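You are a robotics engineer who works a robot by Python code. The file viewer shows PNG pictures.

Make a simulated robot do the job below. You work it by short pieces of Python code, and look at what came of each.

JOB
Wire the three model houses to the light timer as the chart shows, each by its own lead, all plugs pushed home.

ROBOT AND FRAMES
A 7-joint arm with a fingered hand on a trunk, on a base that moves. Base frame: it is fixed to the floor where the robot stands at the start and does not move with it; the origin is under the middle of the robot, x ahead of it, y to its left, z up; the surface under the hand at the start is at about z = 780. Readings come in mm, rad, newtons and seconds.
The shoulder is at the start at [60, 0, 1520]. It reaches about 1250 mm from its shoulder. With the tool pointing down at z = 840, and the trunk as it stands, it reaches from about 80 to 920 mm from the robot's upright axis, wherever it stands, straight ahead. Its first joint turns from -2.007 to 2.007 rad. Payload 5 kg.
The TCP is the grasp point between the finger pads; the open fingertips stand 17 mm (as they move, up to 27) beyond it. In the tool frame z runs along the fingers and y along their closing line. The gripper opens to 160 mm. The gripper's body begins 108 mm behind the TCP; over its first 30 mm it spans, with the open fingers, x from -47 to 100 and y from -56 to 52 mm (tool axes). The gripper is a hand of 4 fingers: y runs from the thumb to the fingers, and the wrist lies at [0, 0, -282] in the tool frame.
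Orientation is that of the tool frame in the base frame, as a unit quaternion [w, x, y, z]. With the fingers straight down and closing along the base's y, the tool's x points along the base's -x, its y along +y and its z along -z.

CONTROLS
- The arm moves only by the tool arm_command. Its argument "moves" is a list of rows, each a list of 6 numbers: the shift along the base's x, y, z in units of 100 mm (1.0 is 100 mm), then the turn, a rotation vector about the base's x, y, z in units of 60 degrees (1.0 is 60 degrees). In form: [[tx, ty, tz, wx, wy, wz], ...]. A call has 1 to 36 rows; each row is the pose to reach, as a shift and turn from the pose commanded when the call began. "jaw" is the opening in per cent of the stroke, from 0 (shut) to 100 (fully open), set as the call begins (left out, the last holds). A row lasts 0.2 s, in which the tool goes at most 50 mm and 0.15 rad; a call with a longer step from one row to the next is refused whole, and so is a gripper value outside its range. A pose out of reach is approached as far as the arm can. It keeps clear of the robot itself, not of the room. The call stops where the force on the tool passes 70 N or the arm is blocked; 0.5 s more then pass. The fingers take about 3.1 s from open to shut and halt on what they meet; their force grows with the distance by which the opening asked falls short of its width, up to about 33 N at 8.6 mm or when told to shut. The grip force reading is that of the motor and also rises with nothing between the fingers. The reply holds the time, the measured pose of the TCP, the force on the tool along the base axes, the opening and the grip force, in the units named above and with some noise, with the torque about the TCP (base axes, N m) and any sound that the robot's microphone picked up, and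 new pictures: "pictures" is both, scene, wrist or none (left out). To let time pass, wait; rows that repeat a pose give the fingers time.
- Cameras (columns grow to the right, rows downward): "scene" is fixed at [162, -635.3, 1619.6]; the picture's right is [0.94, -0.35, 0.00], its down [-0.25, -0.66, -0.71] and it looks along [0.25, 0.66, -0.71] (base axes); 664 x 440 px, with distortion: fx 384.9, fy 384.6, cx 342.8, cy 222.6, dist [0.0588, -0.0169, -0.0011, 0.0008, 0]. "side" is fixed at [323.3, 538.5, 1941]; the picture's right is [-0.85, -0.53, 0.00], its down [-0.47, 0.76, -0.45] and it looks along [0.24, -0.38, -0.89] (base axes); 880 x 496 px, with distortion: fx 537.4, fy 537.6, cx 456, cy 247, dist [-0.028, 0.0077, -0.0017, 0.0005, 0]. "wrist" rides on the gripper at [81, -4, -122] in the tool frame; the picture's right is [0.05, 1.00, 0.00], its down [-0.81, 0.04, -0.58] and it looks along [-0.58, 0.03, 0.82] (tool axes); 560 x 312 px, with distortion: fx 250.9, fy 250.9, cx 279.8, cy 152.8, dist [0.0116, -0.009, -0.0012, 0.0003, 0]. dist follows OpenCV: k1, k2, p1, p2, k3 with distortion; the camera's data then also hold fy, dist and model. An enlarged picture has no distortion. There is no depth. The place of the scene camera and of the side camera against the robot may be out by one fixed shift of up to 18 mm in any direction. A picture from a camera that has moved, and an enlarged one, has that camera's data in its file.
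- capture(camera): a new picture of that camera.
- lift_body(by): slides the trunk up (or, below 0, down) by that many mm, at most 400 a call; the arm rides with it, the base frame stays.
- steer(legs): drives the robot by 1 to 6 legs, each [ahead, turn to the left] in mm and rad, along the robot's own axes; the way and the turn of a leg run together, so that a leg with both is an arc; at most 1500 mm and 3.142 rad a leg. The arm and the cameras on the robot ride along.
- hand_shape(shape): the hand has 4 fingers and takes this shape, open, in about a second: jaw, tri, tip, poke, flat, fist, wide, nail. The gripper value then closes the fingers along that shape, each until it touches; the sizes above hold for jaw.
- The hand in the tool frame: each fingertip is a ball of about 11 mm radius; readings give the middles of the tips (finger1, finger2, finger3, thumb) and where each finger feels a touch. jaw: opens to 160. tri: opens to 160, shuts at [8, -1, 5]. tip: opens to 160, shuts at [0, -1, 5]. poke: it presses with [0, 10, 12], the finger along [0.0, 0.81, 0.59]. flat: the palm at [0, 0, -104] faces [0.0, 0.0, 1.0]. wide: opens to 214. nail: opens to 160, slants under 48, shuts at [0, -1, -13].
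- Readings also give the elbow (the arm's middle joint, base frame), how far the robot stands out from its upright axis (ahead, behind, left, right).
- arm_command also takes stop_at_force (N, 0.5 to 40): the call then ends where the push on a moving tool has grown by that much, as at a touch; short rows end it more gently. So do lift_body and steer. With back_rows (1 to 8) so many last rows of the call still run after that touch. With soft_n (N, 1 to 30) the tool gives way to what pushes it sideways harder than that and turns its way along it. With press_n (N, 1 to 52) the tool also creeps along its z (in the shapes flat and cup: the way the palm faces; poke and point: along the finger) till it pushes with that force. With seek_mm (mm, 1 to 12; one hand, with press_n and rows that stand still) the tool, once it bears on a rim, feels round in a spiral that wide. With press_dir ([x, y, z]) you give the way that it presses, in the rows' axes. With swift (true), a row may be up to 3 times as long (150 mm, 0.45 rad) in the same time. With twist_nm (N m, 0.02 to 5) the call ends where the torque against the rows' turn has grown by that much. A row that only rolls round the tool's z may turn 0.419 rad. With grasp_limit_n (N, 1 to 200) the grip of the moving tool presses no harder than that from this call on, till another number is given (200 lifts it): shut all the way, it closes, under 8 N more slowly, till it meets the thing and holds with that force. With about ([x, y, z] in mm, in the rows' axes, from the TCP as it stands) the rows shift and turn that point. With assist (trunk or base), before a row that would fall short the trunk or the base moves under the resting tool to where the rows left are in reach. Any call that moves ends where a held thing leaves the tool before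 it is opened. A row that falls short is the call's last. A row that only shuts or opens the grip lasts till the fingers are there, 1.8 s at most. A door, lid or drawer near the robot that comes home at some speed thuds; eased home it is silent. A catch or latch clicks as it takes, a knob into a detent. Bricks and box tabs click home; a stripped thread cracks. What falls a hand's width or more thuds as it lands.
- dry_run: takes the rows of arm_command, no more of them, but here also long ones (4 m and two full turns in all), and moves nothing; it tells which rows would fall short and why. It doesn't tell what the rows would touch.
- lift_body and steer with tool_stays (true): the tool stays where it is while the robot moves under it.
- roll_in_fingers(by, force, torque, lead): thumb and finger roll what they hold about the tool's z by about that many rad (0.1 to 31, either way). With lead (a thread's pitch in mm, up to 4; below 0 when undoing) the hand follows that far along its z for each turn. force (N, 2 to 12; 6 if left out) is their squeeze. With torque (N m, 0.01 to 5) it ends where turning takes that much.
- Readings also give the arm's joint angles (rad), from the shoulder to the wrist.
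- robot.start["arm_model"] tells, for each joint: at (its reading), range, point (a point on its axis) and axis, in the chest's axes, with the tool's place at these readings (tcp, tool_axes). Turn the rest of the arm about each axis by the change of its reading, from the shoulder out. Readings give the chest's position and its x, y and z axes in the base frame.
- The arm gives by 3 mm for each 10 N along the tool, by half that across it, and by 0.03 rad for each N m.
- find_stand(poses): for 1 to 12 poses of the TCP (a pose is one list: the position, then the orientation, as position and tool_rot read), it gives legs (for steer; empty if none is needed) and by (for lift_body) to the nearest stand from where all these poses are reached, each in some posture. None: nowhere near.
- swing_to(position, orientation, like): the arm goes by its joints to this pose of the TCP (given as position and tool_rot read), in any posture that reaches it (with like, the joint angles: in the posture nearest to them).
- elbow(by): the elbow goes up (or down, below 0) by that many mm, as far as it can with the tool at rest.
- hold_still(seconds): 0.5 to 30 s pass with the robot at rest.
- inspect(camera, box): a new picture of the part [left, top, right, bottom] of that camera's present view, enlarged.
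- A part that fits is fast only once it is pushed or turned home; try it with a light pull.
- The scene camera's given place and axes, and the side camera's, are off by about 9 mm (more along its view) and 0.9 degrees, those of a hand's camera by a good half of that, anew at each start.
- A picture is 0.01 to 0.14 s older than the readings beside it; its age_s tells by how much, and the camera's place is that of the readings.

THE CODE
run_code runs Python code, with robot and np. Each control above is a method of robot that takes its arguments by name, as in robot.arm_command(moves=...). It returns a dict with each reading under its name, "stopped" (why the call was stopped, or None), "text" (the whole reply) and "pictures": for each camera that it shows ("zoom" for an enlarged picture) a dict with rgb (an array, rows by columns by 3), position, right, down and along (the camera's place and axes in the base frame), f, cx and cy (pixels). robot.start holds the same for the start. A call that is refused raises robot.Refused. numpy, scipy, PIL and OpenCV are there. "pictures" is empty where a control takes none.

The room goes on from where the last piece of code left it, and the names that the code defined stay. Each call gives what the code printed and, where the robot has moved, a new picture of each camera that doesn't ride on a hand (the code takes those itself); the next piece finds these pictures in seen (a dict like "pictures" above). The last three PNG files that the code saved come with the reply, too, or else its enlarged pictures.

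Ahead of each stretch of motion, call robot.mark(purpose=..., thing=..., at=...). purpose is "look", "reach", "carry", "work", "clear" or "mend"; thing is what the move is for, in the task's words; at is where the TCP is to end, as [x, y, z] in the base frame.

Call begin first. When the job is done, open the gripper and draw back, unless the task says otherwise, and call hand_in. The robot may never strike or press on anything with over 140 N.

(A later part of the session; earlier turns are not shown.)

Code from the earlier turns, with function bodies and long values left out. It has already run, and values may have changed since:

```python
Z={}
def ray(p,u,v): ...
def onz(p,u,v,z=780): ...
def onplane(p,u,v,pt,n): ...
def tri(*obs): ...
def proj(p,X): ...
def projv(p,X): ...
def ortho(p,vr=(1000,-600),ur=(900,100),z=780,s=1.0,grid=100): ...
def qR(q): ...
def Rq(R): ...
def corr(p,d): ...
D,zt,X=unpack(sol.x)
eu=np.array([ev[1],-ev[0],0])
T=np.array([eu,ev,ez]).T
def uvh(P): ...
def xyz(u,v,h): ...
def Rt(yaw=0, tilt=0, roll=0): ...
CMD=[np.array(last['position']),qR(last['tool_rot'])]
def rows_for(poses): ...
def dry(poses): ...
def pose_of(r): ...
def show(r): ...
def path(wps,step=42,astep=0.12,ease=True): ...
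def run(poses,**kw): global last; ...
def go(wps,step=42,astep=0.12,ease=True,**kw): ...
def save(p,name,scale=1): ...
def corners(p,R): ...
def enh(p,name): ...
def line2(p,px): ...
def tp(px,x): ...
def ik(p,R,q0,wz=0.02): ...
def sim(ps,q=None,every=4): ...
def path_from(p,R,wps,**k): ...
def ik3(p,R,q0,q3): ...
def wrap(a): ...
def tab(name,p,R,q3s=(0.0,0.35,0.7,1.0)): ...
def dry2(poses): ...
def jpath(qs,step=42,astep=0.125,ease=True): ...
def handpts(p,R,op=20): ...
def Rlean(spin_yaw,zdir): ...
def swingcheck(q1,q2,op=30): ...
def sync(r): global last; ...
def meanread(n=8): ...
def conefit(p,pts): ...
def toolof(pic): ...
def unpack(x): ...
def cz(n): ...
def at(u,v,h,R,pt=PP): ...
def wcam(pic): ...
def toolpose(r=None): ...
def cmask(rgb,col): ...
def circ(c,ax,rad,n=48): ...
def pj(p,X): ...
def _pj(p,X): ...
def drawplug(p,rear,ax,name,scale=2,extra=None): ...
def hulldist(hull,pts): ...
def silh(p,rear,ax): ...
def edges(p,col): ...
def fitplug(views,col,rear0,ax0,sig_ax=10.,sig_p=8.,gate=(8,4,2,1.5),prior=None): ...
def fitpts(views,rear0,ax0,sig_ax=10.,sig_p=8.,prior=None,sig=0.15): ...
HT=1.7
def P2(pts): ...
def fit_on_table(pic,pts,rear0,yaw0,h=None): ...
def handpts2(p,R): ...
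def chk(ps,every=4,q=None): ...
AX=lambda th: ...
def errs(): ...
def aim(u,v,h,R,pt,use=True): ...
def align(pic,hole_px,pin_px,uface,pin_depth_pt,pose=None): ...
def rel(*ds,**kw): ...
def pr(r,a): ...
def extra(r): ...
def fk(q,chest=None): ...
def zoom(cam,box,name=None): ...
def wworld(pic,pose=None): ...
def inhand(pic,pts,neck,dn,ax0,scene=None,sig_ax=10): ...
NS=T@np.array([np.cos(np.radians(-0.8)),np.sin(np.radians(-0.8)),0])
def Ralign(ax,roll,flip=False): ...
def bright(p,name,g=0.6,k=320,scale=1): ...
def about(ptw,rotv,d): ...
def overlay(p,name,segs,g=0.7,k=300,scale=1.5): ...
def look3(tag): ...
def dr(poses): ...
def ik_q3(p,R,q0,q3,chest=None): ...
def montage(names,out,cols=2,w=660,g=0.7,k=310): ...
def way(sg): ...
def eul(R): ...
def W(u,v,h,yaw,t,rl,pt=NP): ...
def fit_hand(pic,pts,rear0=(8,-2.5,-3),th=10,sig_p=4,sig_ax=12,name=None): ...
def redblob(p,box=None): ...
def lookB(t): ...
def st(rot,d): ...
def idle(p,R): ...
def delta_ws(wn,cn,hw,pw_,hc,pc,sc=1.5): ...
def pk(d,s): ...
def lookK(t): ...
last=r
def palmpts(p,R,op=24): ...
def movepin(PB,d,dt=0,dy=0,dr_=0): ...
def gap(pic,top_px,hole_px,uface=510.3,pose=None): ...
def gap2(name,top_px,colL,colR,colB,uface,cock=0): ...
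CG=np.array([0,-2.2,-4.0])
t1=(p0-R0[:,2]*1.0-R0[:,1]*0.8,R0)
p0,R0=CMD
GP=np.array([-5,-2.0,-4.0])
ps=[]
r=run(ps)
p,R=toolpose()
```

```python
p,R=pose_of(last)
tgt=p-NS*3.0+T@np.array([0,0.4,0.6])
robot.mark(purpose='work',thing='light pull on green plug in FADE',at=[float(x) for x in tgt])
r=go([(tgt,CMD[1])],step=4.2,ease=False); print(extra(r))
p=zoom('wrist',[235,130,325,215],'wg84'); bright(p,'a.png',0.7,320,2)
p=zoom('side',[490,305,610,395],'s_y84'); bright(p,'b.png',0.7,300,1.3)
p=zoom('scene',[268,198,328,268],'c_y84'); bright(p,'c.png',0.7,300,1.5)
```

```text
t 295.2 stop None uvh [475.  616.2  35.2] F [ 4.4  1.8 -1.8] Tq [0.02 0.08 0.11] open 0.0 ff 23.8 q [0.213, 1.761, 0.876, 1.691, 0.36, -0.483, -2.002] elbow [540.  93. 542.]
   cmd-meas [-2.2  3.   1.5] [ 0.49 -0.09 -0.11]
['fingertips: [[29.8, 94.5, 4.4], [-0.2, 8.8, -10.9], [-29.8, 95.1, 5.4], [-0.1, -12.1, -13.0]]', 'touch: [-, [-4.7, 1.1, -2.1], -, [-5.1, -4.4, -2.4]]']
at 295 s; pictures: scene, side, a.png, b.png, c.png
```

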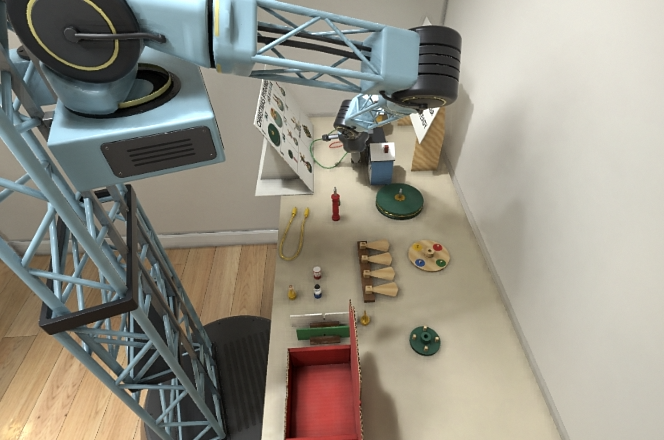

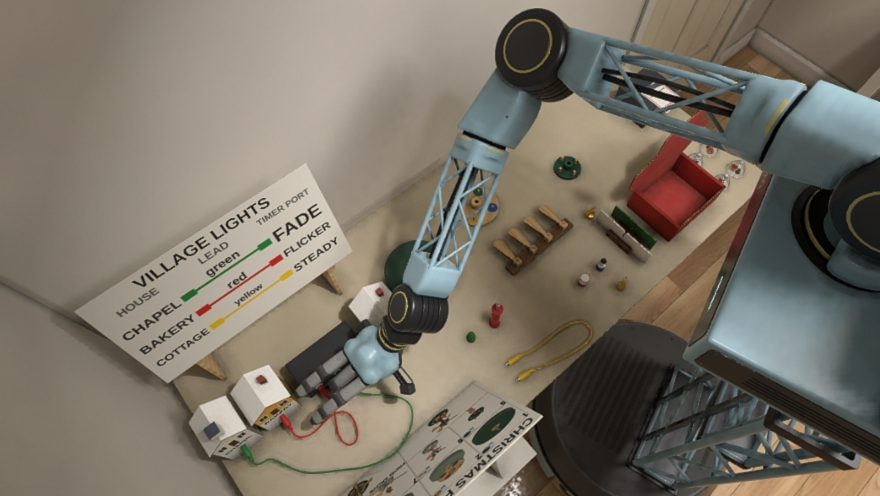

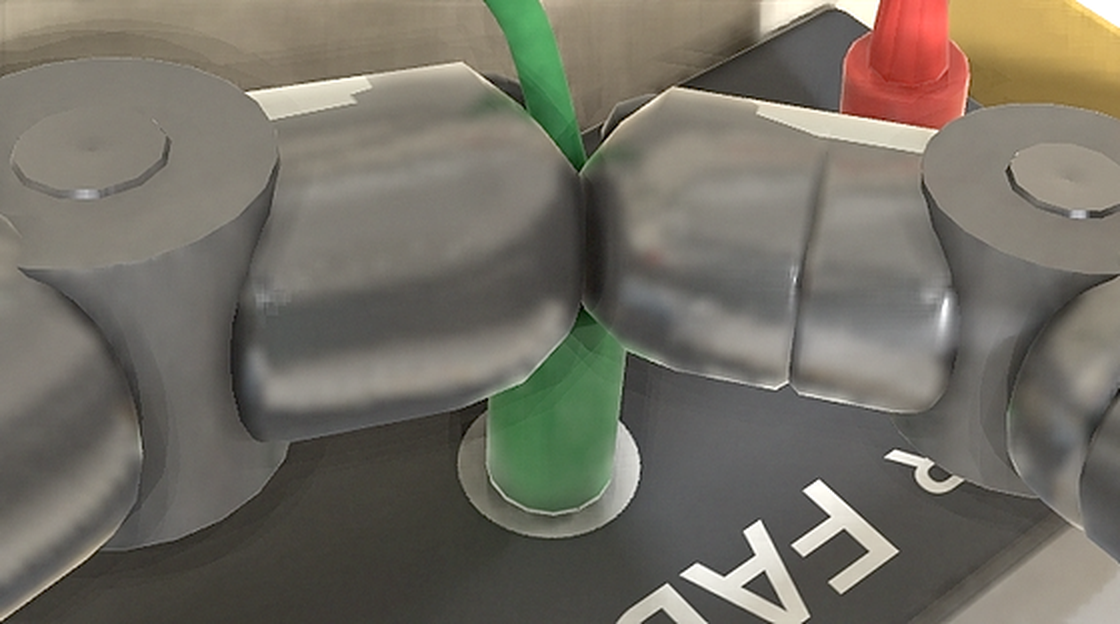

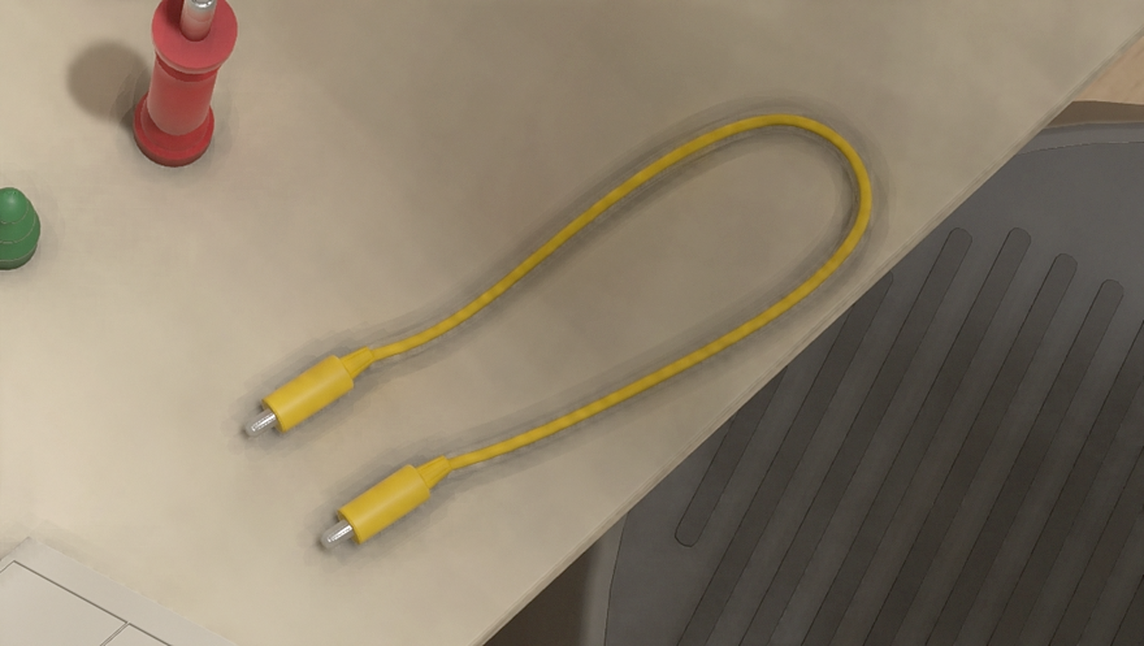

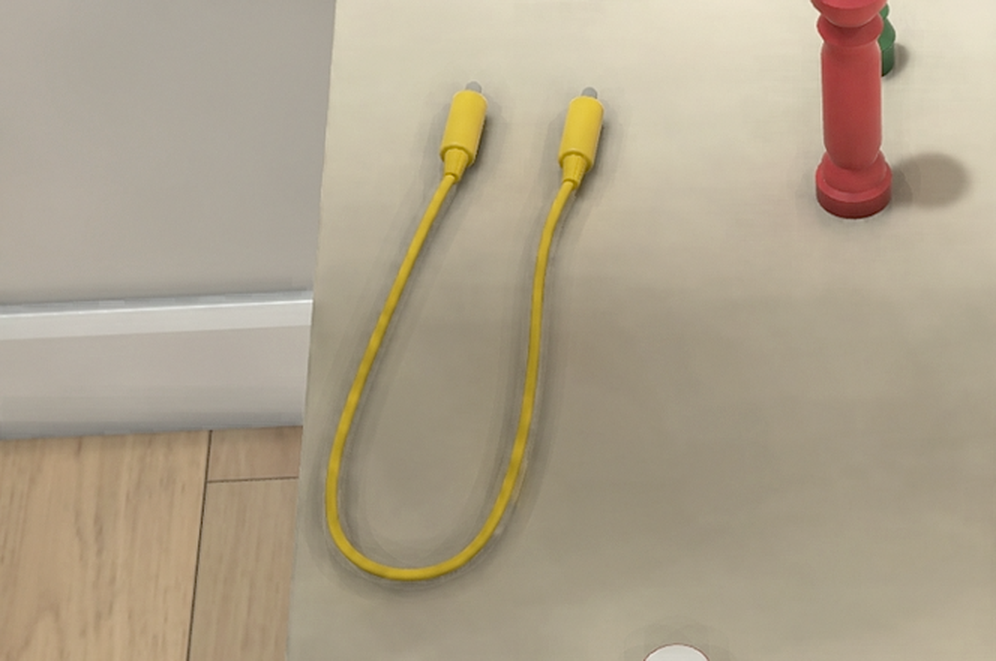

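```python
s=cz('s_y84'); c=cz('c_y84')
def S_(x,y,h=HT+6): return uvh(onz(s,x/1.3,y/1.3,zt+h))
def C_(x,y,h=HT+6): return uvh(onz(c,x/1.5,y/1.5,zt+h))
print('y1 front',S_(349,524).round(1),'rear',S_(421,482).round(1),C_(458,158).round(1))
print('y2 front',S_(272,415).round(1),'rear',S_(345,371).round(1),C_(576,163).round(1))
cab=[(447,465),(500,447),(580,416),(660,378),(740,334),(810,285),(852,240),(867,200),(855,160),(820,128),(775,119),(720,133),(650,172),(570,232),(500,290),(440,328),(372,355)]
P_=np.array([S_(*x,HT+2) for x in cab]); print(P_.round(0)[:,:2].tolist(),'len',np.linalg.norm(np.diff(P_,axis=0),axis=1).sum())
print('column',S_(174,133,HT+8).round(1),'edge',S_(700,455,HT).round(1),'stand corner',S_(30,538,HT).round(1))
# hand model: points with radii (tool frame)
def handmodel(op=16,curl=False):
    o=op/2; L=[]
    def seg(a,b,r,n=4):
        for t in np.linspace(0,1,n): L.append((*(np.array(a)*(1-t)+np.array(b)*t),r))
    seg((0,-12-o,-14),(0,-40-o,-20),12.5); seg((0,-40-o,-20),(0,-70-o/3,-50),15); seg((0,-70-o/3,-50),(0,-42,-105),15)
    seg((0,10+o,-12),(0,38+o,-20),11.5); seg((0,38+o,-20),(0,62+o/2,-55),13); seg((0,62+o/2,-55),(0,40,-105),13)
    for x in (-30,30):
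        J=[(x,95,4),(x,92,-25),(x,78,-62),(x,40,-105)] if curl else [(x,124,-15),(x,110,-42),(x,86,-72),(x,40,-105)]
        for a,b,r in zip(J[:-1],J[1:],(11.5,12.5,13)): seg(a,b,r)
    for z in (-122,-140,-155):
        for x,y,r in ((-30,34,18),(30,34,18),(-24,0,18),(24,0,18),(-15,-38,18),(15,-38,18)): L.append((x,y,z,r))
    seg((0,0,-175),(0,0,-282),45); seg((40,-4,-150),(88,-4,-128),12); L+= [(88,-16,-124,19),(88,8,-124,19)]
    return np.array(L,float)
def boxd(P,lo,hi):
    d=np.maximum(np.maximum(np.array(lo)-P,P-np.array(hi)),0); return np.linalg.norm(d,axis=1)
def housed(P,v0,v1,uf):
    vc=(v0+v1)/2; w=(v1-v0)/2+5; a=np.abs(P[:,1]-vc); out=[]
    # walls with gable
    top=(P[:,2]-(141-a*41/w))*np.cos(np.arctan(41/w))
    d1=np.linalg.norm(np.maximum(np.c_[uf-P[:,0],a-(w-5),top],0),axis=1)
    # roof slab
    A=np.array([0,143.]); B=np.array([w,102.]); Q=np.c_[a,P[:,2]]; t=np.clip((Q-A)@(B-A)/((B-A)@(B-A)),0,1)
    d2=np.hypot(np.maximum(np.linalg.norm(Q-A-t[:,None]*(B-A),axis=1)-2,0),np.maximum(uf-5.5-P[:,0],0))
    return np.minimum(d1,d2)
def segd(P,A,B):
    A=np.array(A,float);B=np.array(B,float); t=np.clip((P-A)@(B-A)/((B-A)@(B-A)),0,1); return np.linalg.norm(P-A-t[:,None]*(B-A),axis=1)
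def clear(p,R,op=16,curl=False,stand=True,plugs=(613.5,659.7)):
    M=handmodel(op,curl); P=np.array([uvh(p+R@m[:3]) for m in M]); r=M[:,3]; D={}
    D['table']=np.where(P[:,0]>200,P[:,2]-HT,999)
    D['timer']=boxd(P,(510.5,540,0),(600,687,78)); D['cottage']=housed(P,435,514,509.3); D['bakery']=housed(P,711,789,512)
    D['column']=segd(P,(382,285,0),(382,285,120))-13; D['tree']=segd(P,(385,350,0),(385,350,20))-13
    D['disc']=np.hypot(np.maximum(np.hypot(P[:,0]-589,P[:,1]-338)-75,0),np.maximum(P[:,2]-25,0))
    if stand:
        Q=P[:,[0,2]]; A=np.array([319,0.]);B=np.array([165,262.]); t=np.clip((Q-A)@(B-A)/((B-A)@(B-A)),0,1)
        D['stand']=np.hypot(np.linalg.norm(Q-A-t[:,None]*(B-A),axis=1),np.maximum(403-P[:,1],0))
    for v_ in plugs: D['plug%d'%v_]=np.minimum(segd(P,(490,v_,37.5),(510,v_,37.5))-6,segd(P,(445,v_,30),(484,v_,37.5))-3)
    return {k:round(float((d-r).min()),0) for k,d in D.items()}
def clr(ps,every=2,lim=40,**kw):
    for i,(p,R) in enumerate(ps):
        if i%every==0 or i==len(ps)-1: print(i,uvh(p).round(0),{k:v for k,v in clear(p,R,**kw).items() if v<lim})
print(clear(*toolpose(),op=0,curl=True))
y1r=S_(421,482); y1f=S_(349,524); print('yaw',np.degrees(np.arctan2(*(y1f-y1r)[[1,0]])))
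p0=CMD[0]+NS*2.0-T@np.array([0,1.5,0.3]); R0=CMD[1]
wps=[(p0-R0[:,2]*24-eu*4,R0),W(450,570,95,3,10,31),W(420,480,170,22,11,16),W(362,340,185,55,11,3),W(277,295,150,80,11,-5),W(256,290,50,86,11,-7)]
CM_=[CMD[0].copy(),CMD[1].copy()]; CMD[0]=p0
ps=[(p0,R0)]*2+path(wps,step=40,astep=0.13); CMD[:]=CM_
print(len(ps)); chk(ps,every=2); clr(ps); print(dr(ps))
```

```text
y1 front [255.7 331.2   7.7] rear [250.6 306.1   7.7] [252.5 305.3   7.7]
y2 front [294.6 326.1   7.7] rear [289.9 300.    7.7] [291.4 299.9   7.7]
[[249.0, 296.0], [243.0, 280.0], [234.0, 255.0], [226.0, 228.0], [219.0, 199.0], [216.0, 172.0], [217.0, 151.0], [223.0, 138.0], [234.0, 132.0], [249.0, 132.0], [260.0, 141.0], [268.0, 157.0], [274.0, 183.0], [276.0, 216.0], [277.0, 245.0], [281.0, 268.0], [289.0, 289.0]] len 357.6462964852677
column [378.9 288.9   9.7] edge [201.7 234.8   1.7] stand corner [315.7 405.1   1.7]
{'table': 10.0, 'timer': 8.0, 'cottage': 12.0, 'bakery': 3.0, 'column': 155.0, 'tree': 157.0, 'disc': 138.0, 'stand': 84.0, 'plug613': -1.0, 'plug659': 29.0}
yaw 78.54000019101669
20
0 [475. 618.  36.] [ 0.22  1.76  0.88  1.7   0.35 -0.49 -2.  ] 0.0 u 357.0 516.0 elb [539.  90. 537.]
2 [469. 606.  51.] [ 0.25  1.74  0.88  1.76  0.35 -0.51 -2.  ] 0.0 u 352.0 510.0 elb [543.  77. 547.]
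4 [445. 560. 107.] [ 0.16  1.49  0.8   1.93  0.59 -0.58 -2.06] 0.0 u 326.0 480.0 elb [549. 118. 669.]
6 [428. 506. 157.] [ 0.08  1.24  0.68  2.06  0.78 -0.47 -2.21] 0.0 u 316.0 477.0 elb [524. 152. 789.]
8 [408. 447. 173.] [ 0.03  1.12  0.57  2.17  0.79 -0.4  -2.35] 0.0 u 305.0 468.0 elb [499. 167. 846.]
10 [388. 382. 180.] [ 0.03  1.05  0.5   2.29  0.68 -0.4  -2.48] 0.0 u 272.0 453.0 elb [488. 161. 873.]
12 [356. 338. 182.] [-0.02  1.03  0.44  2.39  0.59 -0.46 -2.59] 0.0 u 228.0 422.0 elb [477. 176. 885.]
14 [304. 308. 167.] [-0.07  1.09  0.42  2.49  0.46 -0.64 -2.66] 0.0 u 172.0 378.0 elb [482. 203. 854.]
16 [267. 293. 127.] [-0.16  1.23  0.36  2.51  0.35 -0.81 -2.73] 0.0 u 137.0 343.0 elb [485. 247. 790.]
18 [255. 290.  60.] [-0.19  1.39  0.31  2.41  0.28 -0.89 -2.75] 0.0 u 128.0 331.0 elb [490. 268. 708.]
19 [255. 291.  47.] [-0.2   1.42  0.3   2.39  0.27 -0.89 -2.76] 0.0 u 128.0 331.0 elb [490. 271. 694.]
0 [475. 618.  36.] {'table': 4.0, 'timer': 24.0, 'cottage': 12.0, 'bakery': 10.0, 'plug613': 5.0, 'plug659': 26.0}
2 [469. 606.  51.] {'table': 19.0, 'timer': 29.0, 'cottage': 18.0, 'bakery': 29.0, 'plug613': 19.0}
4 [445. 560. 107.] {}
6 [428. 506. 157.] {}
8 [408. 447. 173.] {}
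10 [388. 382. 180.] {}
12 [356. 338. 182.] {'stand': 25.0}
14 [304. 308. 167.] {'stand': 19.0}
16 [267. 293. 127.] {}
18 [255. 290.  60.] {'column': 34.0}
19 [255. 291.  47.] {'column': 34.0}
every row is in reach
fingertips at the last pose, as now bent (base frame): [[232.0, 208.0, 802.0], [318.0, 203.0, 834.0], [252.0, 263.0, 813.0], [337.0, 195.0, 839.0]]
at 295 s; pictures: scene, side
```

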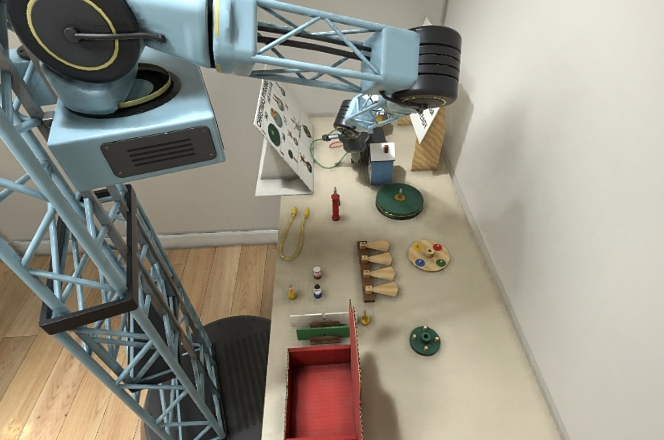

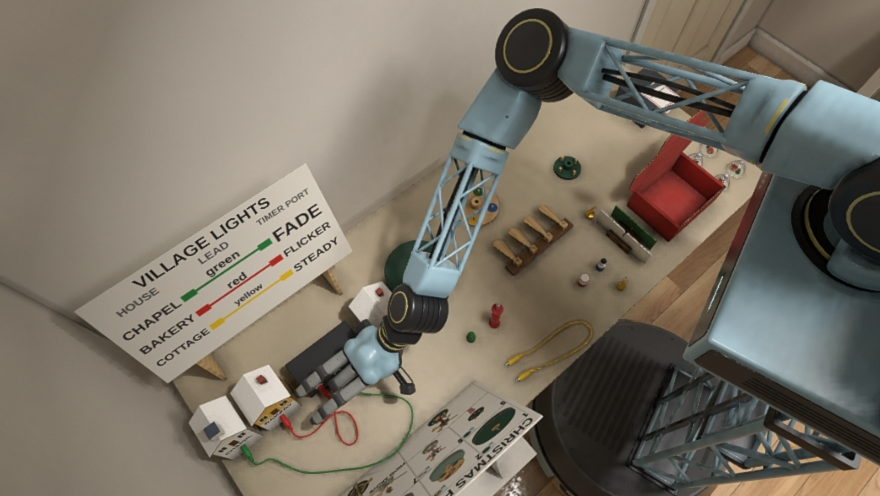

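```python
p0=CMD[0]+NS*2.0-T@np.array([0,1.5,0.3]); R0=CMD[1]
wps=[(p0-R0[:,2]*24-eu*4,R0),W(450,570,95,3,10,31),W(422,475,170,20,11,16),W(372,335,180,48,11,4),W(285,288,145,73,11,-4),W(248,287,46,79,11,-7)]
CM_=[CMD[0].copy(),CMD[1].copy()]; CMD[0]=p0
ps=[(p0,R0)]*2+path(wps,step=38,astep=0.12); CMD[:]=CM_
clr(ps,every=1,lim=32); print(dr(ps))
robot.mark(purpose='clear',thing='green plug in FADE',at=[float(x) for x in wps[0][0]])
r=run(ps[:1],jaw=10); print(extra(r))
robot.mark(purpose='reach',thing='first plug of the yellow lead',at=[float(x) for x in wps[-1][0]])
r=run(ps[2:]); print(extra(r))
p,R=toolpose(); print('cage now',uvh(p+R@CG).round(1),eul(R))
p=zoom('wrist',[225,70,345,160],'wy1'); bright(p,'a.png',0.7,300,2)
p=zoom('side',[225,350,440,480],'s_y85'); bright(p,'b.png',0.7,300,1.3)
```

```text
0 [475. 618.  36.] {'table': 4.0, 'timer': 24.0, 'cottage': 12.0, 'bakery': 10.0, 'plug613': 5.0, 'plug659': 26.0}
1 [475. 618.  36.] {'table': 4.0, 'timer': 24.0, 'cottage': 12.0, 'bakery': 10.0, 'plug613': 5.0, 'plug659': 26.0}
2 [469. 606.  50.] {'table': 18.0, 'timer': 29.0, 'cottage': 18.0, 'bakery': 29.0, 'plug613': 19.0}
3 [457. 585.  79.] {}
4 [446. 561. 106.] {}
5 [438. 535. 132.] {}
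6 [430. 507. 155.] {}
7 [421. 476. 168.] {}
8 [412. 442. 171.] {}
9 [403. 405. 174.] {}
10 [393. 371. 176.] {}
11 [379. 344. 177.] {}
12 [359. 328. 176.] {'stand': 27.0}
13 [335. 313. 170.] {'stand': 21.0}
14 [310. 300. 159.] {'stand': 15.0}
15 [288. 290. 146.] {}
16 [269. 286. 119.] {}
17 [257. 285.  83.] {}
18 [250. 287.  56.] {}
19 [247. 288.  43.] {}
every row is in reach
fingertips at the last pose, as now bent (base frame): [[225.0, 219.0, 798.0], [310.0, 204.0, 830.0], [251.0, 272.0, 809.0], [328.0, 194.0, 835.0]]
t 295.9 stop None uvh [473.4 614.2  35.8] F [-0.1 -0.3 -0.5] Tq [-0.02  0.   -0.02] open 9.2 ff 0.0 q [0.218, 1.763, 0.874, 1.696, 0.354, -0.485, -2.0] elbow [535.  92. 541.]
   cmd-meas [1.3 3.5 0.6] [ 0.54 -0.07 -0.24]
['fingertips: [[30.5, 115.3, -7.6], [0.5, 15.0, -12.5], [-29.2, 116.3, -7.0], [-0.9, -16.5, -14.2]]']
t 300.0 stop None uvh [246.3 287.9  42.1] F [ 0.  -0.1  0.1] Tq [ 0.03 -0.02  0.03] open 16.7 ff 0.1 q [-0.281, 1.44, 0.278, 2.384, 0.283, -0.937, -2.576] elbow [470. 303. 685.]
   cmd-meas [ 0.7 -0.1  0.8] [ 0.04  0.65 -0.31]
['fingertips: [[30.3, 124.5, -15.7], [0.4, 18.9, -11.7], [-29.2, 124.4, -15.3], [0.0, -21.6, -14.2]]']
cage now [247.6 287.2  45.9] [79.21 -7.62 11.29]
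at 300 s; pictures: scene, side, a.png, b.png
```

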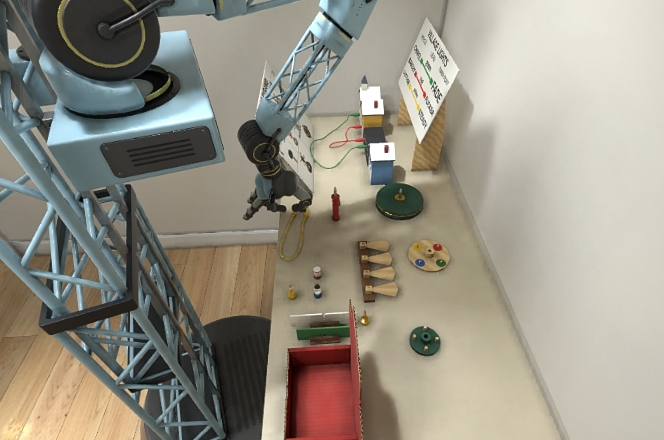

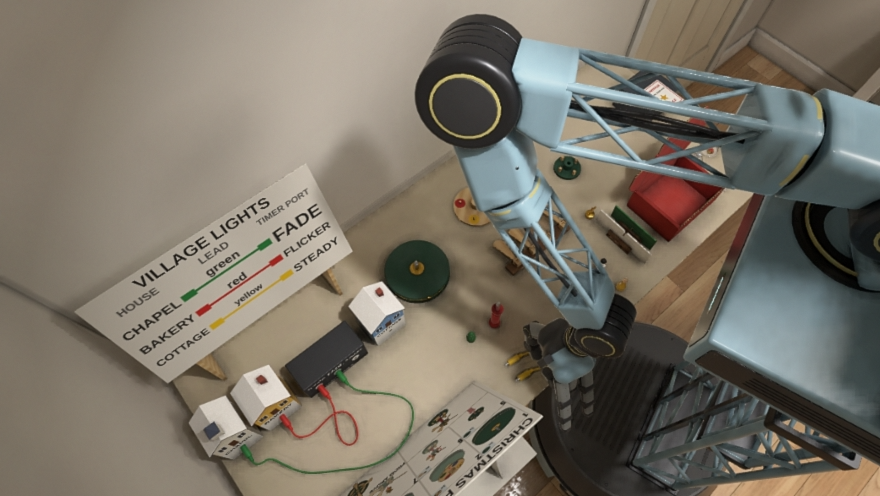

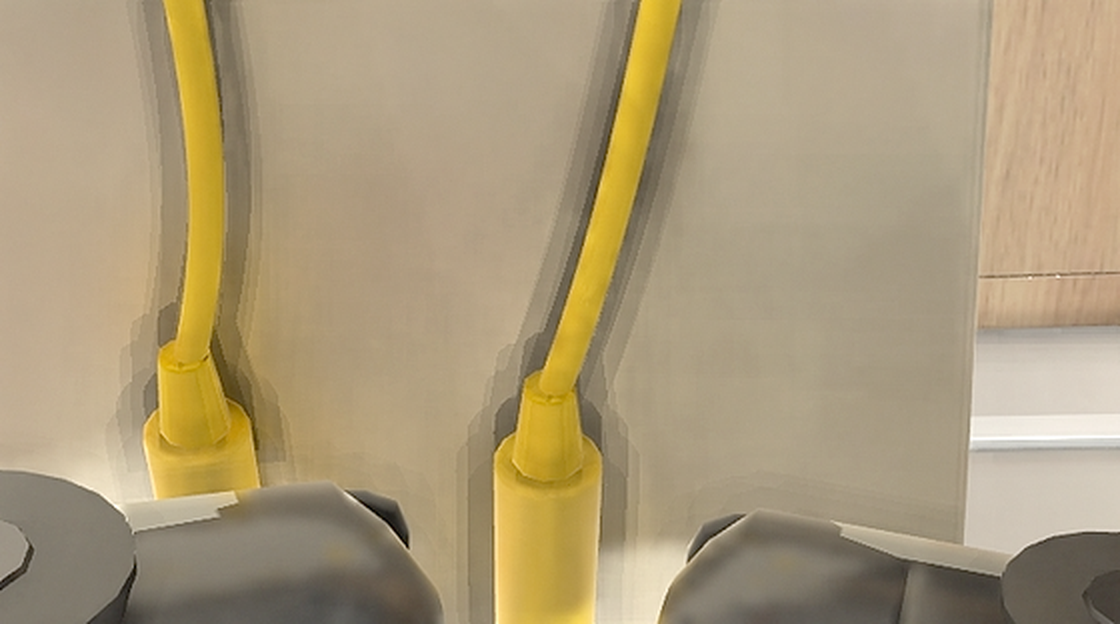

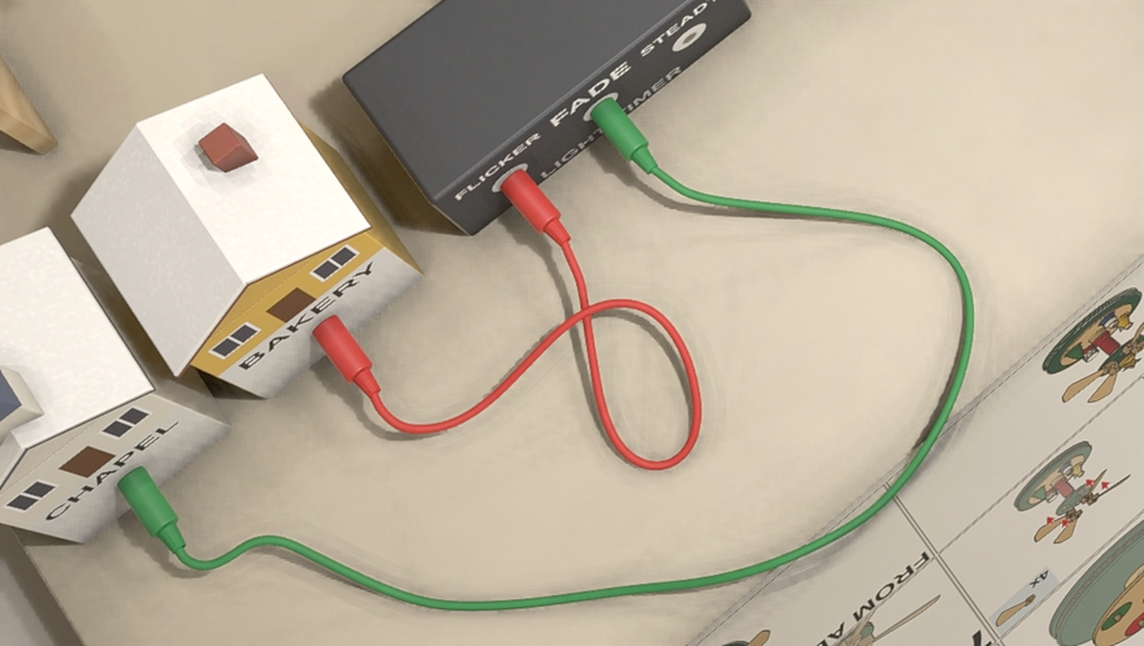

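```python
p=zoom('wrist',[250,115,320,175],'wy2'); bright(p,'a.png',0.8,270,2)
s=cz('s_y85')
for x in [(700,200),(850,215),(940,250),(968,310),(945,410)]: print(uvh(onz(s,x[0]/1.3,x[1]/1.3,zt+HT+4)).round(0),end=' ')
```

```text
[460. 607.   6.] [412. 562.   6.] [375. 542.   6.] [348. 548.   6.] [323. 581.   6.]
at 300 s; pictures: a.png
```

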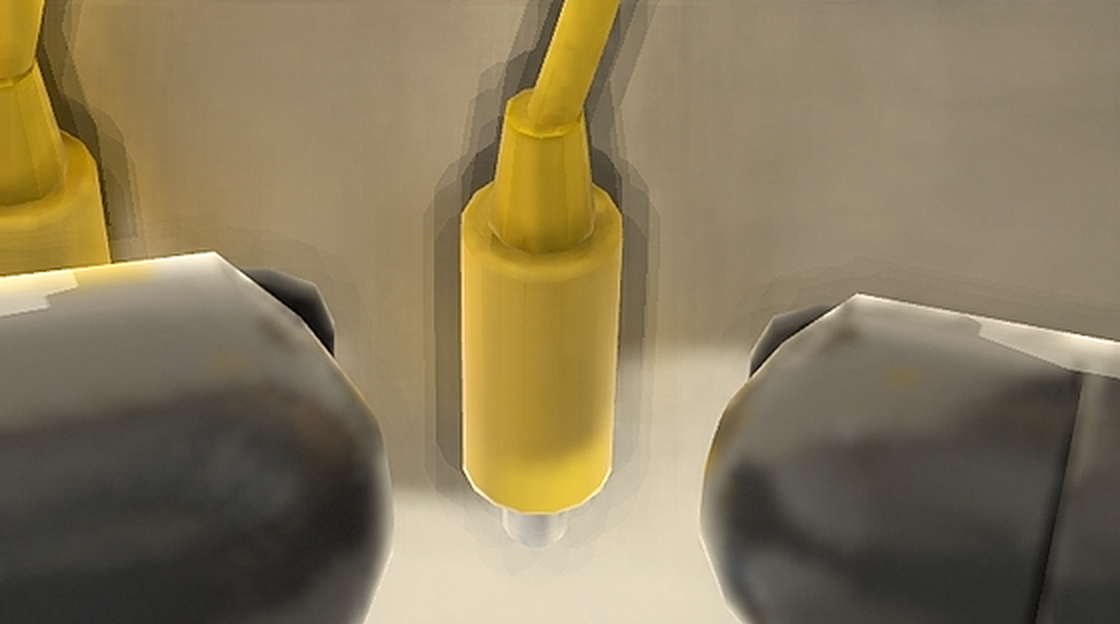

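```python
pts=[(461,215),(461,300),(462,400),(463,470),(622,215),(619,300),(615,400),(611,470),(475,493),(500,508),(538,514),(575,508),(598,493),(476,193),(607,193)]
rear,ax,w=fit_on_table(Z['wy2'],pts,(251,305),79)
drawplug(w,rear,ax,'a.png')
yawp=np.degrees(np.arctan2(*(T.T@ax)[[1,0]]))
g=uvh(rear-ax*9.3); print('cage target',g.round(1))
Rg=Rt(yawp,11,-7)
pg,Rg_=aim(g[0],g[1],HT+7.6,Rg,CG)
print(clear(at(g[0],g[1],HT+6,Rg,CG),Rg))
ps=path([(pg+T@np.array([0,0,14.]),Rg_),(pg,Rg_)],step=11)
robot.mark(purpose='reach',thing='first plug of the yellow lead',at=[float(x) for x in pg])
r=run(ps); print(extra(r))
p,R=toolpose(); print('cage now',uvh(p+R@CG).round(1),eul(R),'shoulder in tool',(R.T@(rear-p)).round(1))
p=zoom('wrist',[225,120,335,205],'wy3'); bright(p,'b.png',0.8,270,2)
p=zoom('scene',[270,198,320,233],'c_y3'); bright(p,'c.png',0.7,300,1.5)
```

```text
rear [253.6 307.5   6.3] yaw 81.5 res 4.6
cage target [252.2 298.3   6.3]
{'table': -0.0, 'timer': 311.0, 'cottage': 229.0, 'bakery': 452.0, 'column': 40.0, 'tree': 79.0, 'disc': 194.0, 'stand': 80.0, 'plug613': 340.0, 'plug659': 382.0}
t 301.3 stop None uvh [251.8 298.3   4.7] F [-0.2  0.2  0.1] Tq [ 0.03 -0.03 -0.01] open 16.7 ff 0.1 q [-0.29, 1.496, 0.262, 2.293, 0.264, -0.887, -2.613] elbow [465. 304. 662.]
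   cmd-meas [-0.3  0.6  1.6] [ 0.28  0.79 -0.13]
['fingertips: [[30.3, 124.5, -15.7], [0.4, 18.9, -11.7], [-29.2, 124.4, -15.3], [0.0, -21.6, -14.2]]']
cage now [253.4 297.2   8.9] [81.38 -7.2  10.82] shoulder in tool [-9.6 -0.6  0.2]
at 301 s; pictures: scene, side, a.png, b.png, c.png
```

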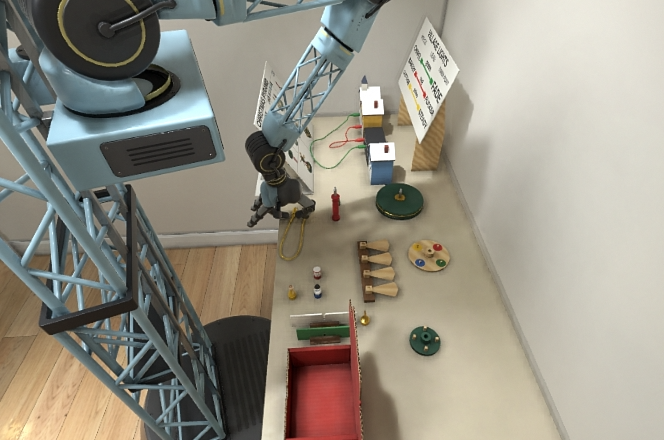

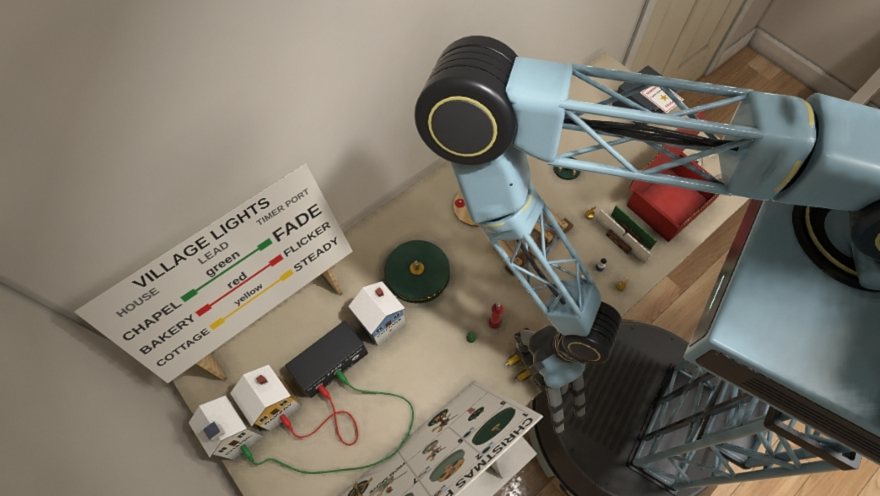

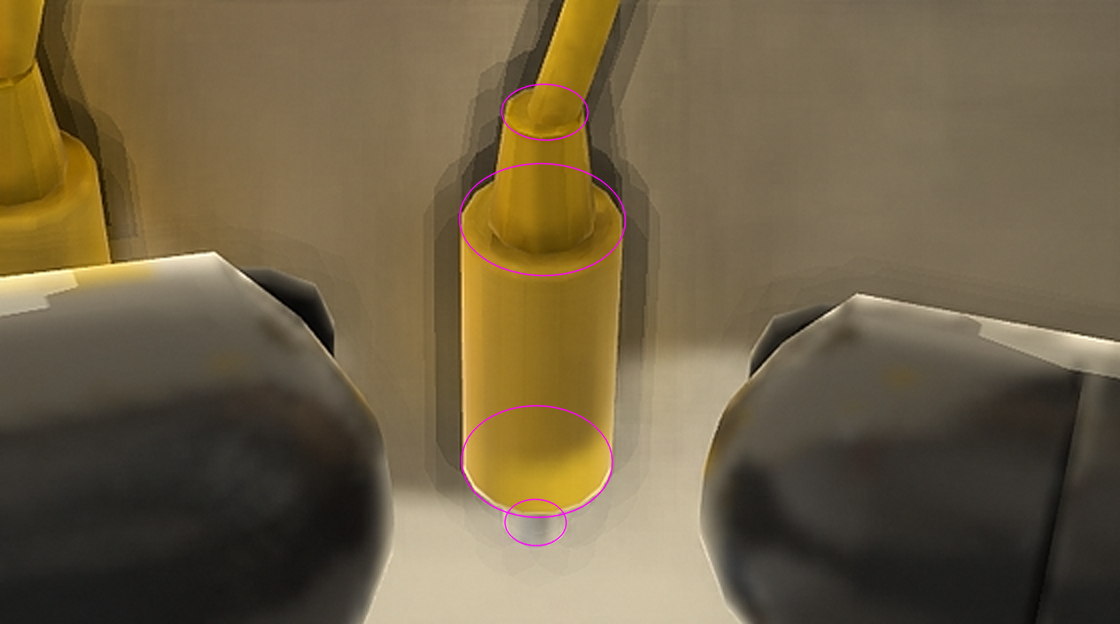

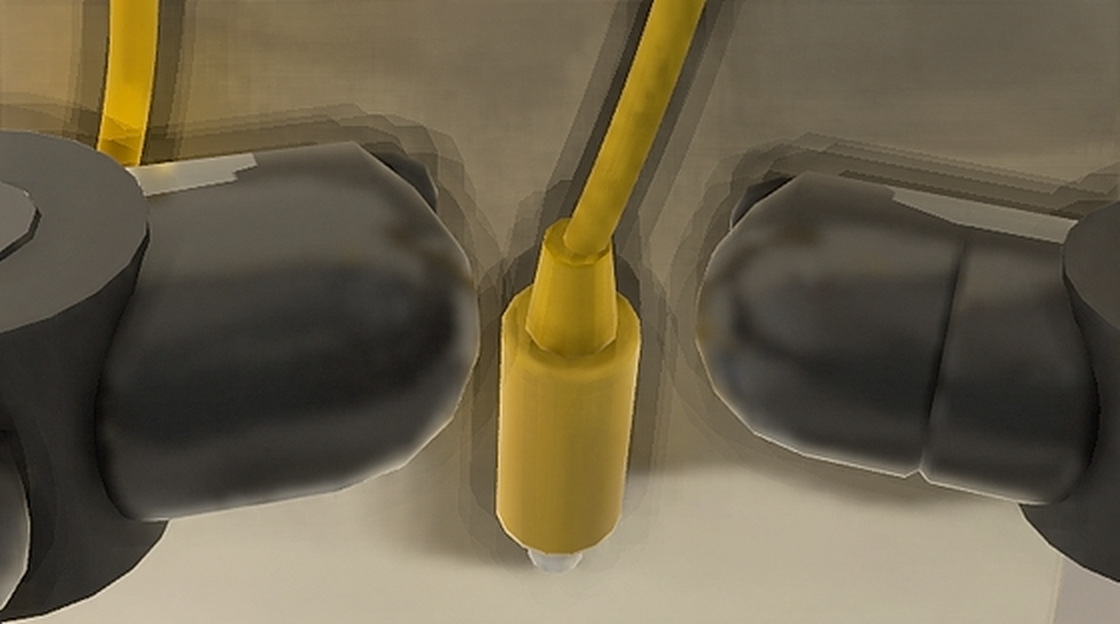

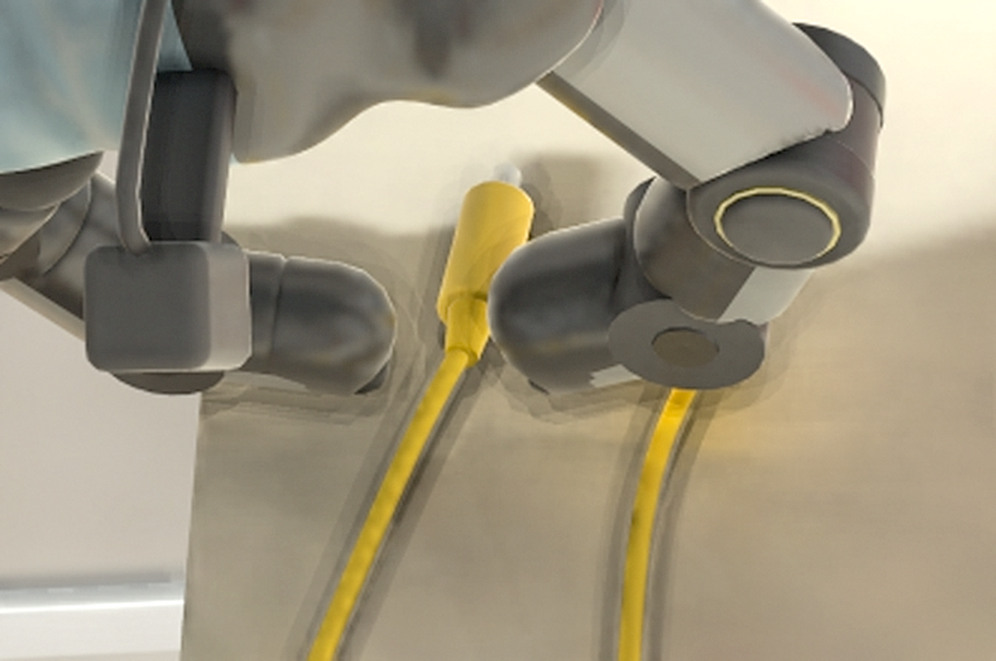

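```python
p1=CMD[0]-CMD[1][:,1]*0.8+np.array([0,0,-1.6])
robot.mark(purpose='reach',thing='first plug of the yellow lead',at=[float(x) for x in p1])
r=run([(p1,CMD[1])]*2,press_n=3,press_dir=[0,0,-1]); print(extra(r))
p,R=toolpose(); print('cage now',uvh(p+R@CG).round(1),eul(R),'shoulder in tool',(R.T@(rear-p)).round(1))
p=zoom('wrist',[225,120,335,205],'wy4'); bright(p,'a.png',0.8,290,2)
```

```text
t 302.1 stop None uvh [251.  297.8   2. ] F [-0.6  0.6  1.3] Tq [-0.02  0.04 -0.05] open 16.9 ff 0.1 q [-0.29, 1.501, 0.26, 2.288, 0.258, -0.885, -2.611] elbow [468. 307. 658.]
   cmd-meas [0. 0. 0.] [0. 0. 0.]
['fingertips: [[30.3, 124.5, -15.7], [-0.6, 18.3, -11.7], [-29.2, 124.4, -15.3], [0.0, -21.6, -14.2]]', 'touch: [-, [5.7, 21.4, -4.0], -, -]']
cage now [252.7 297.1   6.3] [81.43 -7.05 10.84] shoulder in tool [-10.2  -1.5  -2.2]
at 302 s; pictures: scene, side, a.png
```

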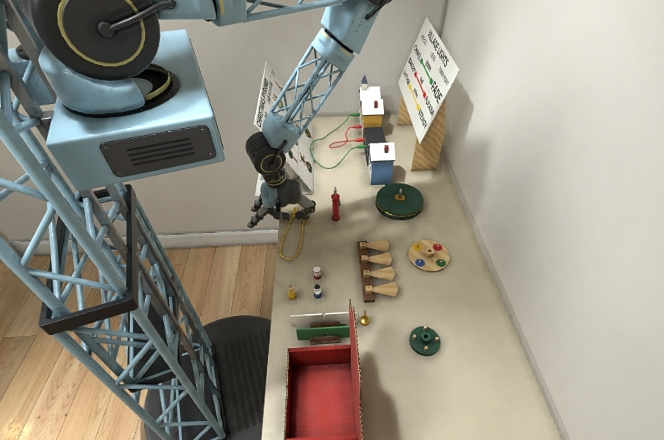

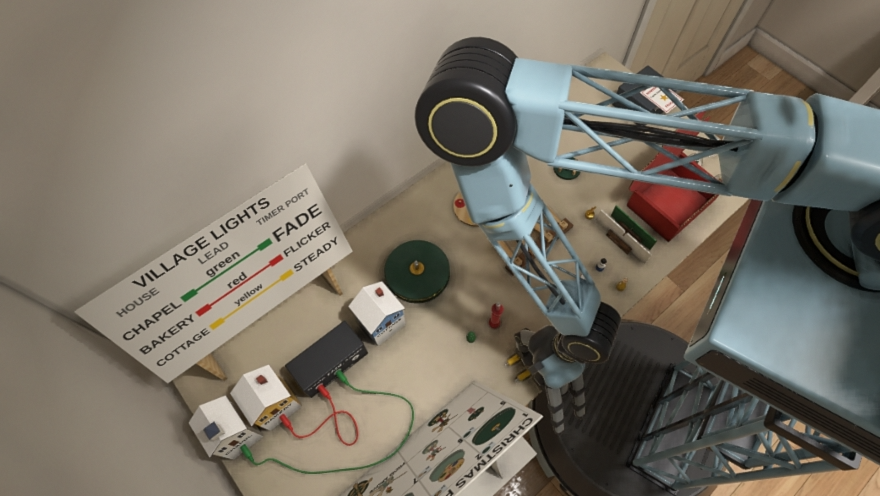

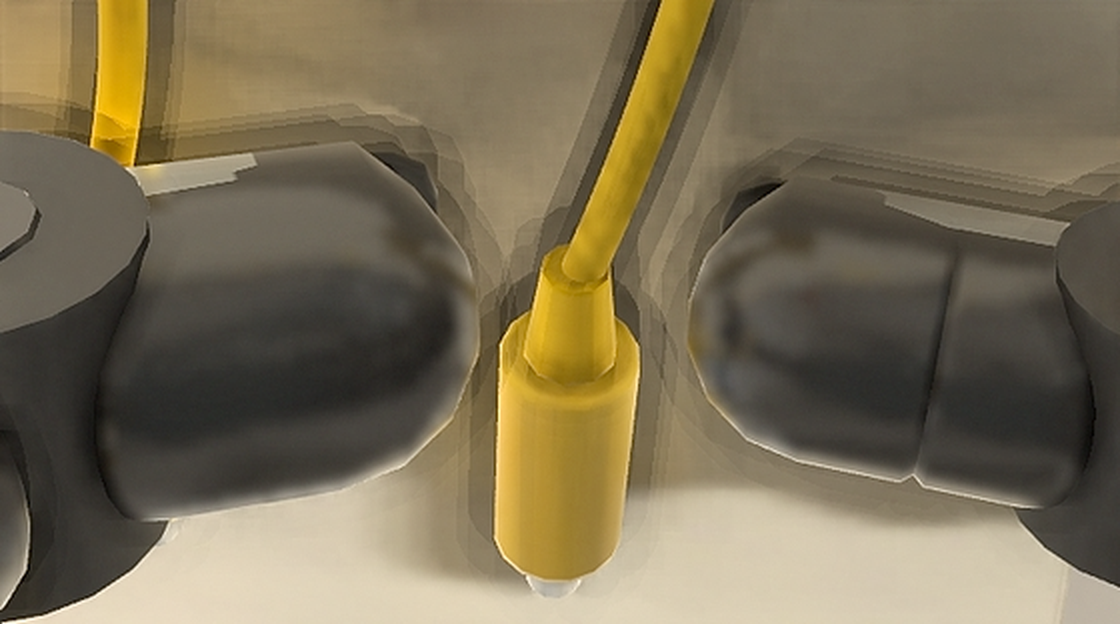

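```python
r=run([(CMD[0],CMD[1])]*4,jaw=0,grasp_limit_n=14,press_n=3,press_dir=[0,0,-1]); print(extra(r))
p=zoom('wrist',[225,120,335,205],'wy5'); bright(p,'a.png',0.8,290,2)
print(r['touch'] if 'touch' in r else None)
```

```text
t 304.0 stop None uvh [250.9 297.7   1.9] F [0.  0.  2.5] Tq [-0.02  0.02  0.02] open 0.0 ff 7.5 q [-0.29, 1.501, 0.26, 2.288, 0.26, -0.885, -2.611] elbow [466. 306. 658.]
   cmd-meas [0. 0. 0.] [0. 0. 0.]
['mean force: [-0.71, 0.12, 2.47]', 'fingertips: [[29.9, 111.6, -2.6], [0.2, 9.5, -10.7], [-29.9, 109.3, -2.4], [0.0, -12.5, -14.0]]', 'touch: [-, [-1.1, 4.0, -3.7], -, [-2.9, -2.5, -5.8]]']
[None, [-1.1, 4.0, -3.7], None, [-2.9, -2.5, -5.8]]
at 304 s; pictures: scene, side, a.png
```

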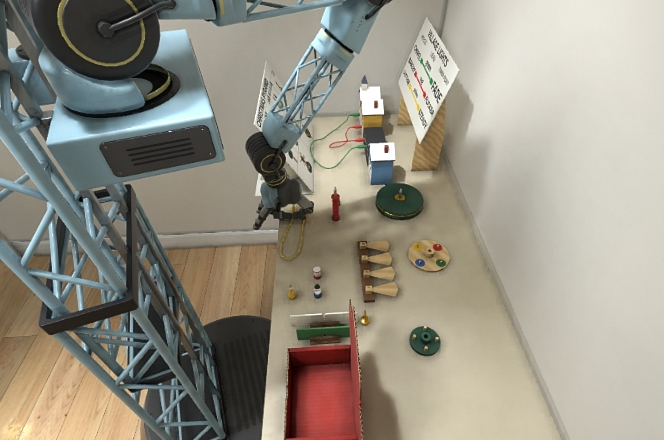

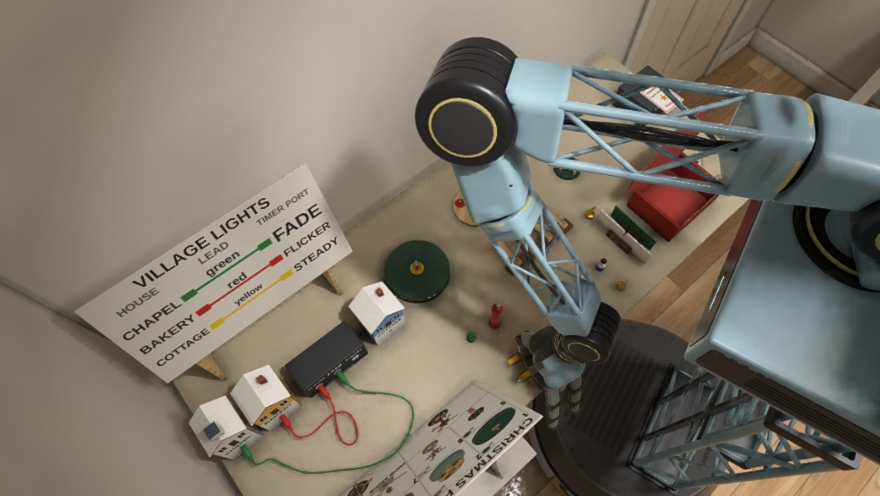

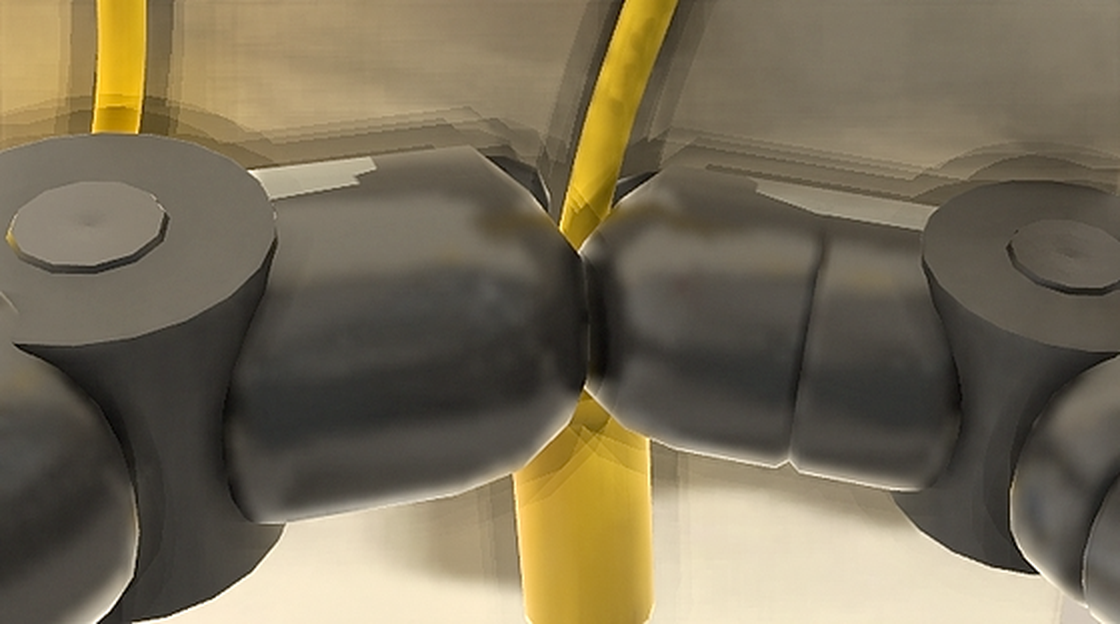

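```python
p=zoom('wrist',[250,165,320,225],'wy6'); bright(p,'a.png',0.8,290,2)
p0,R0=CMD
ps=[(p0+np.array([0,0,z]),R0) for z in (6,14)]
robot.mark(purpose='carry',thing='yellow lead plug to STEADY socket',at=[float(x) for x in ps[-1][0]])
r=run(ps,grasp_limit_n=18); print(extra(r))
p=zoom('wrist',[250,165,320,225],'wy7'); bright(p,'b.png',0.8,290,2)
p=zoom('side',[495,345,550,390],'s_y7'); bright(p,'c.png',0.7,300,1.3)
```

```text
t 304.9 stop None uvh [253.8 297.5  13.5] F [-0.4 -0.2  0.1] Tq [-0.01  0.02  0.04] open 0.0 ff 8.1 q [-0.293, 1.475, 0.262, 2.311, 0.265, -0.881, -2.604] elbow [466. 310. 672.]
   cmd-meas [-2.9  0.2  2.4] [0. 0. 0.]
['fingertips: [[29.9, 108.2, -0.4], [0.2, 9.5, -10.7], [-30.0, 105.0, -0.4], [0.0, -12.5, -14.0]]', 'touch: [-, [-3.9, 0.5, -5.3], -, [-2.9, -2.1, -5.0]]']
at 305 s; pictures: scene, side, a.png, b.png, c.png
```

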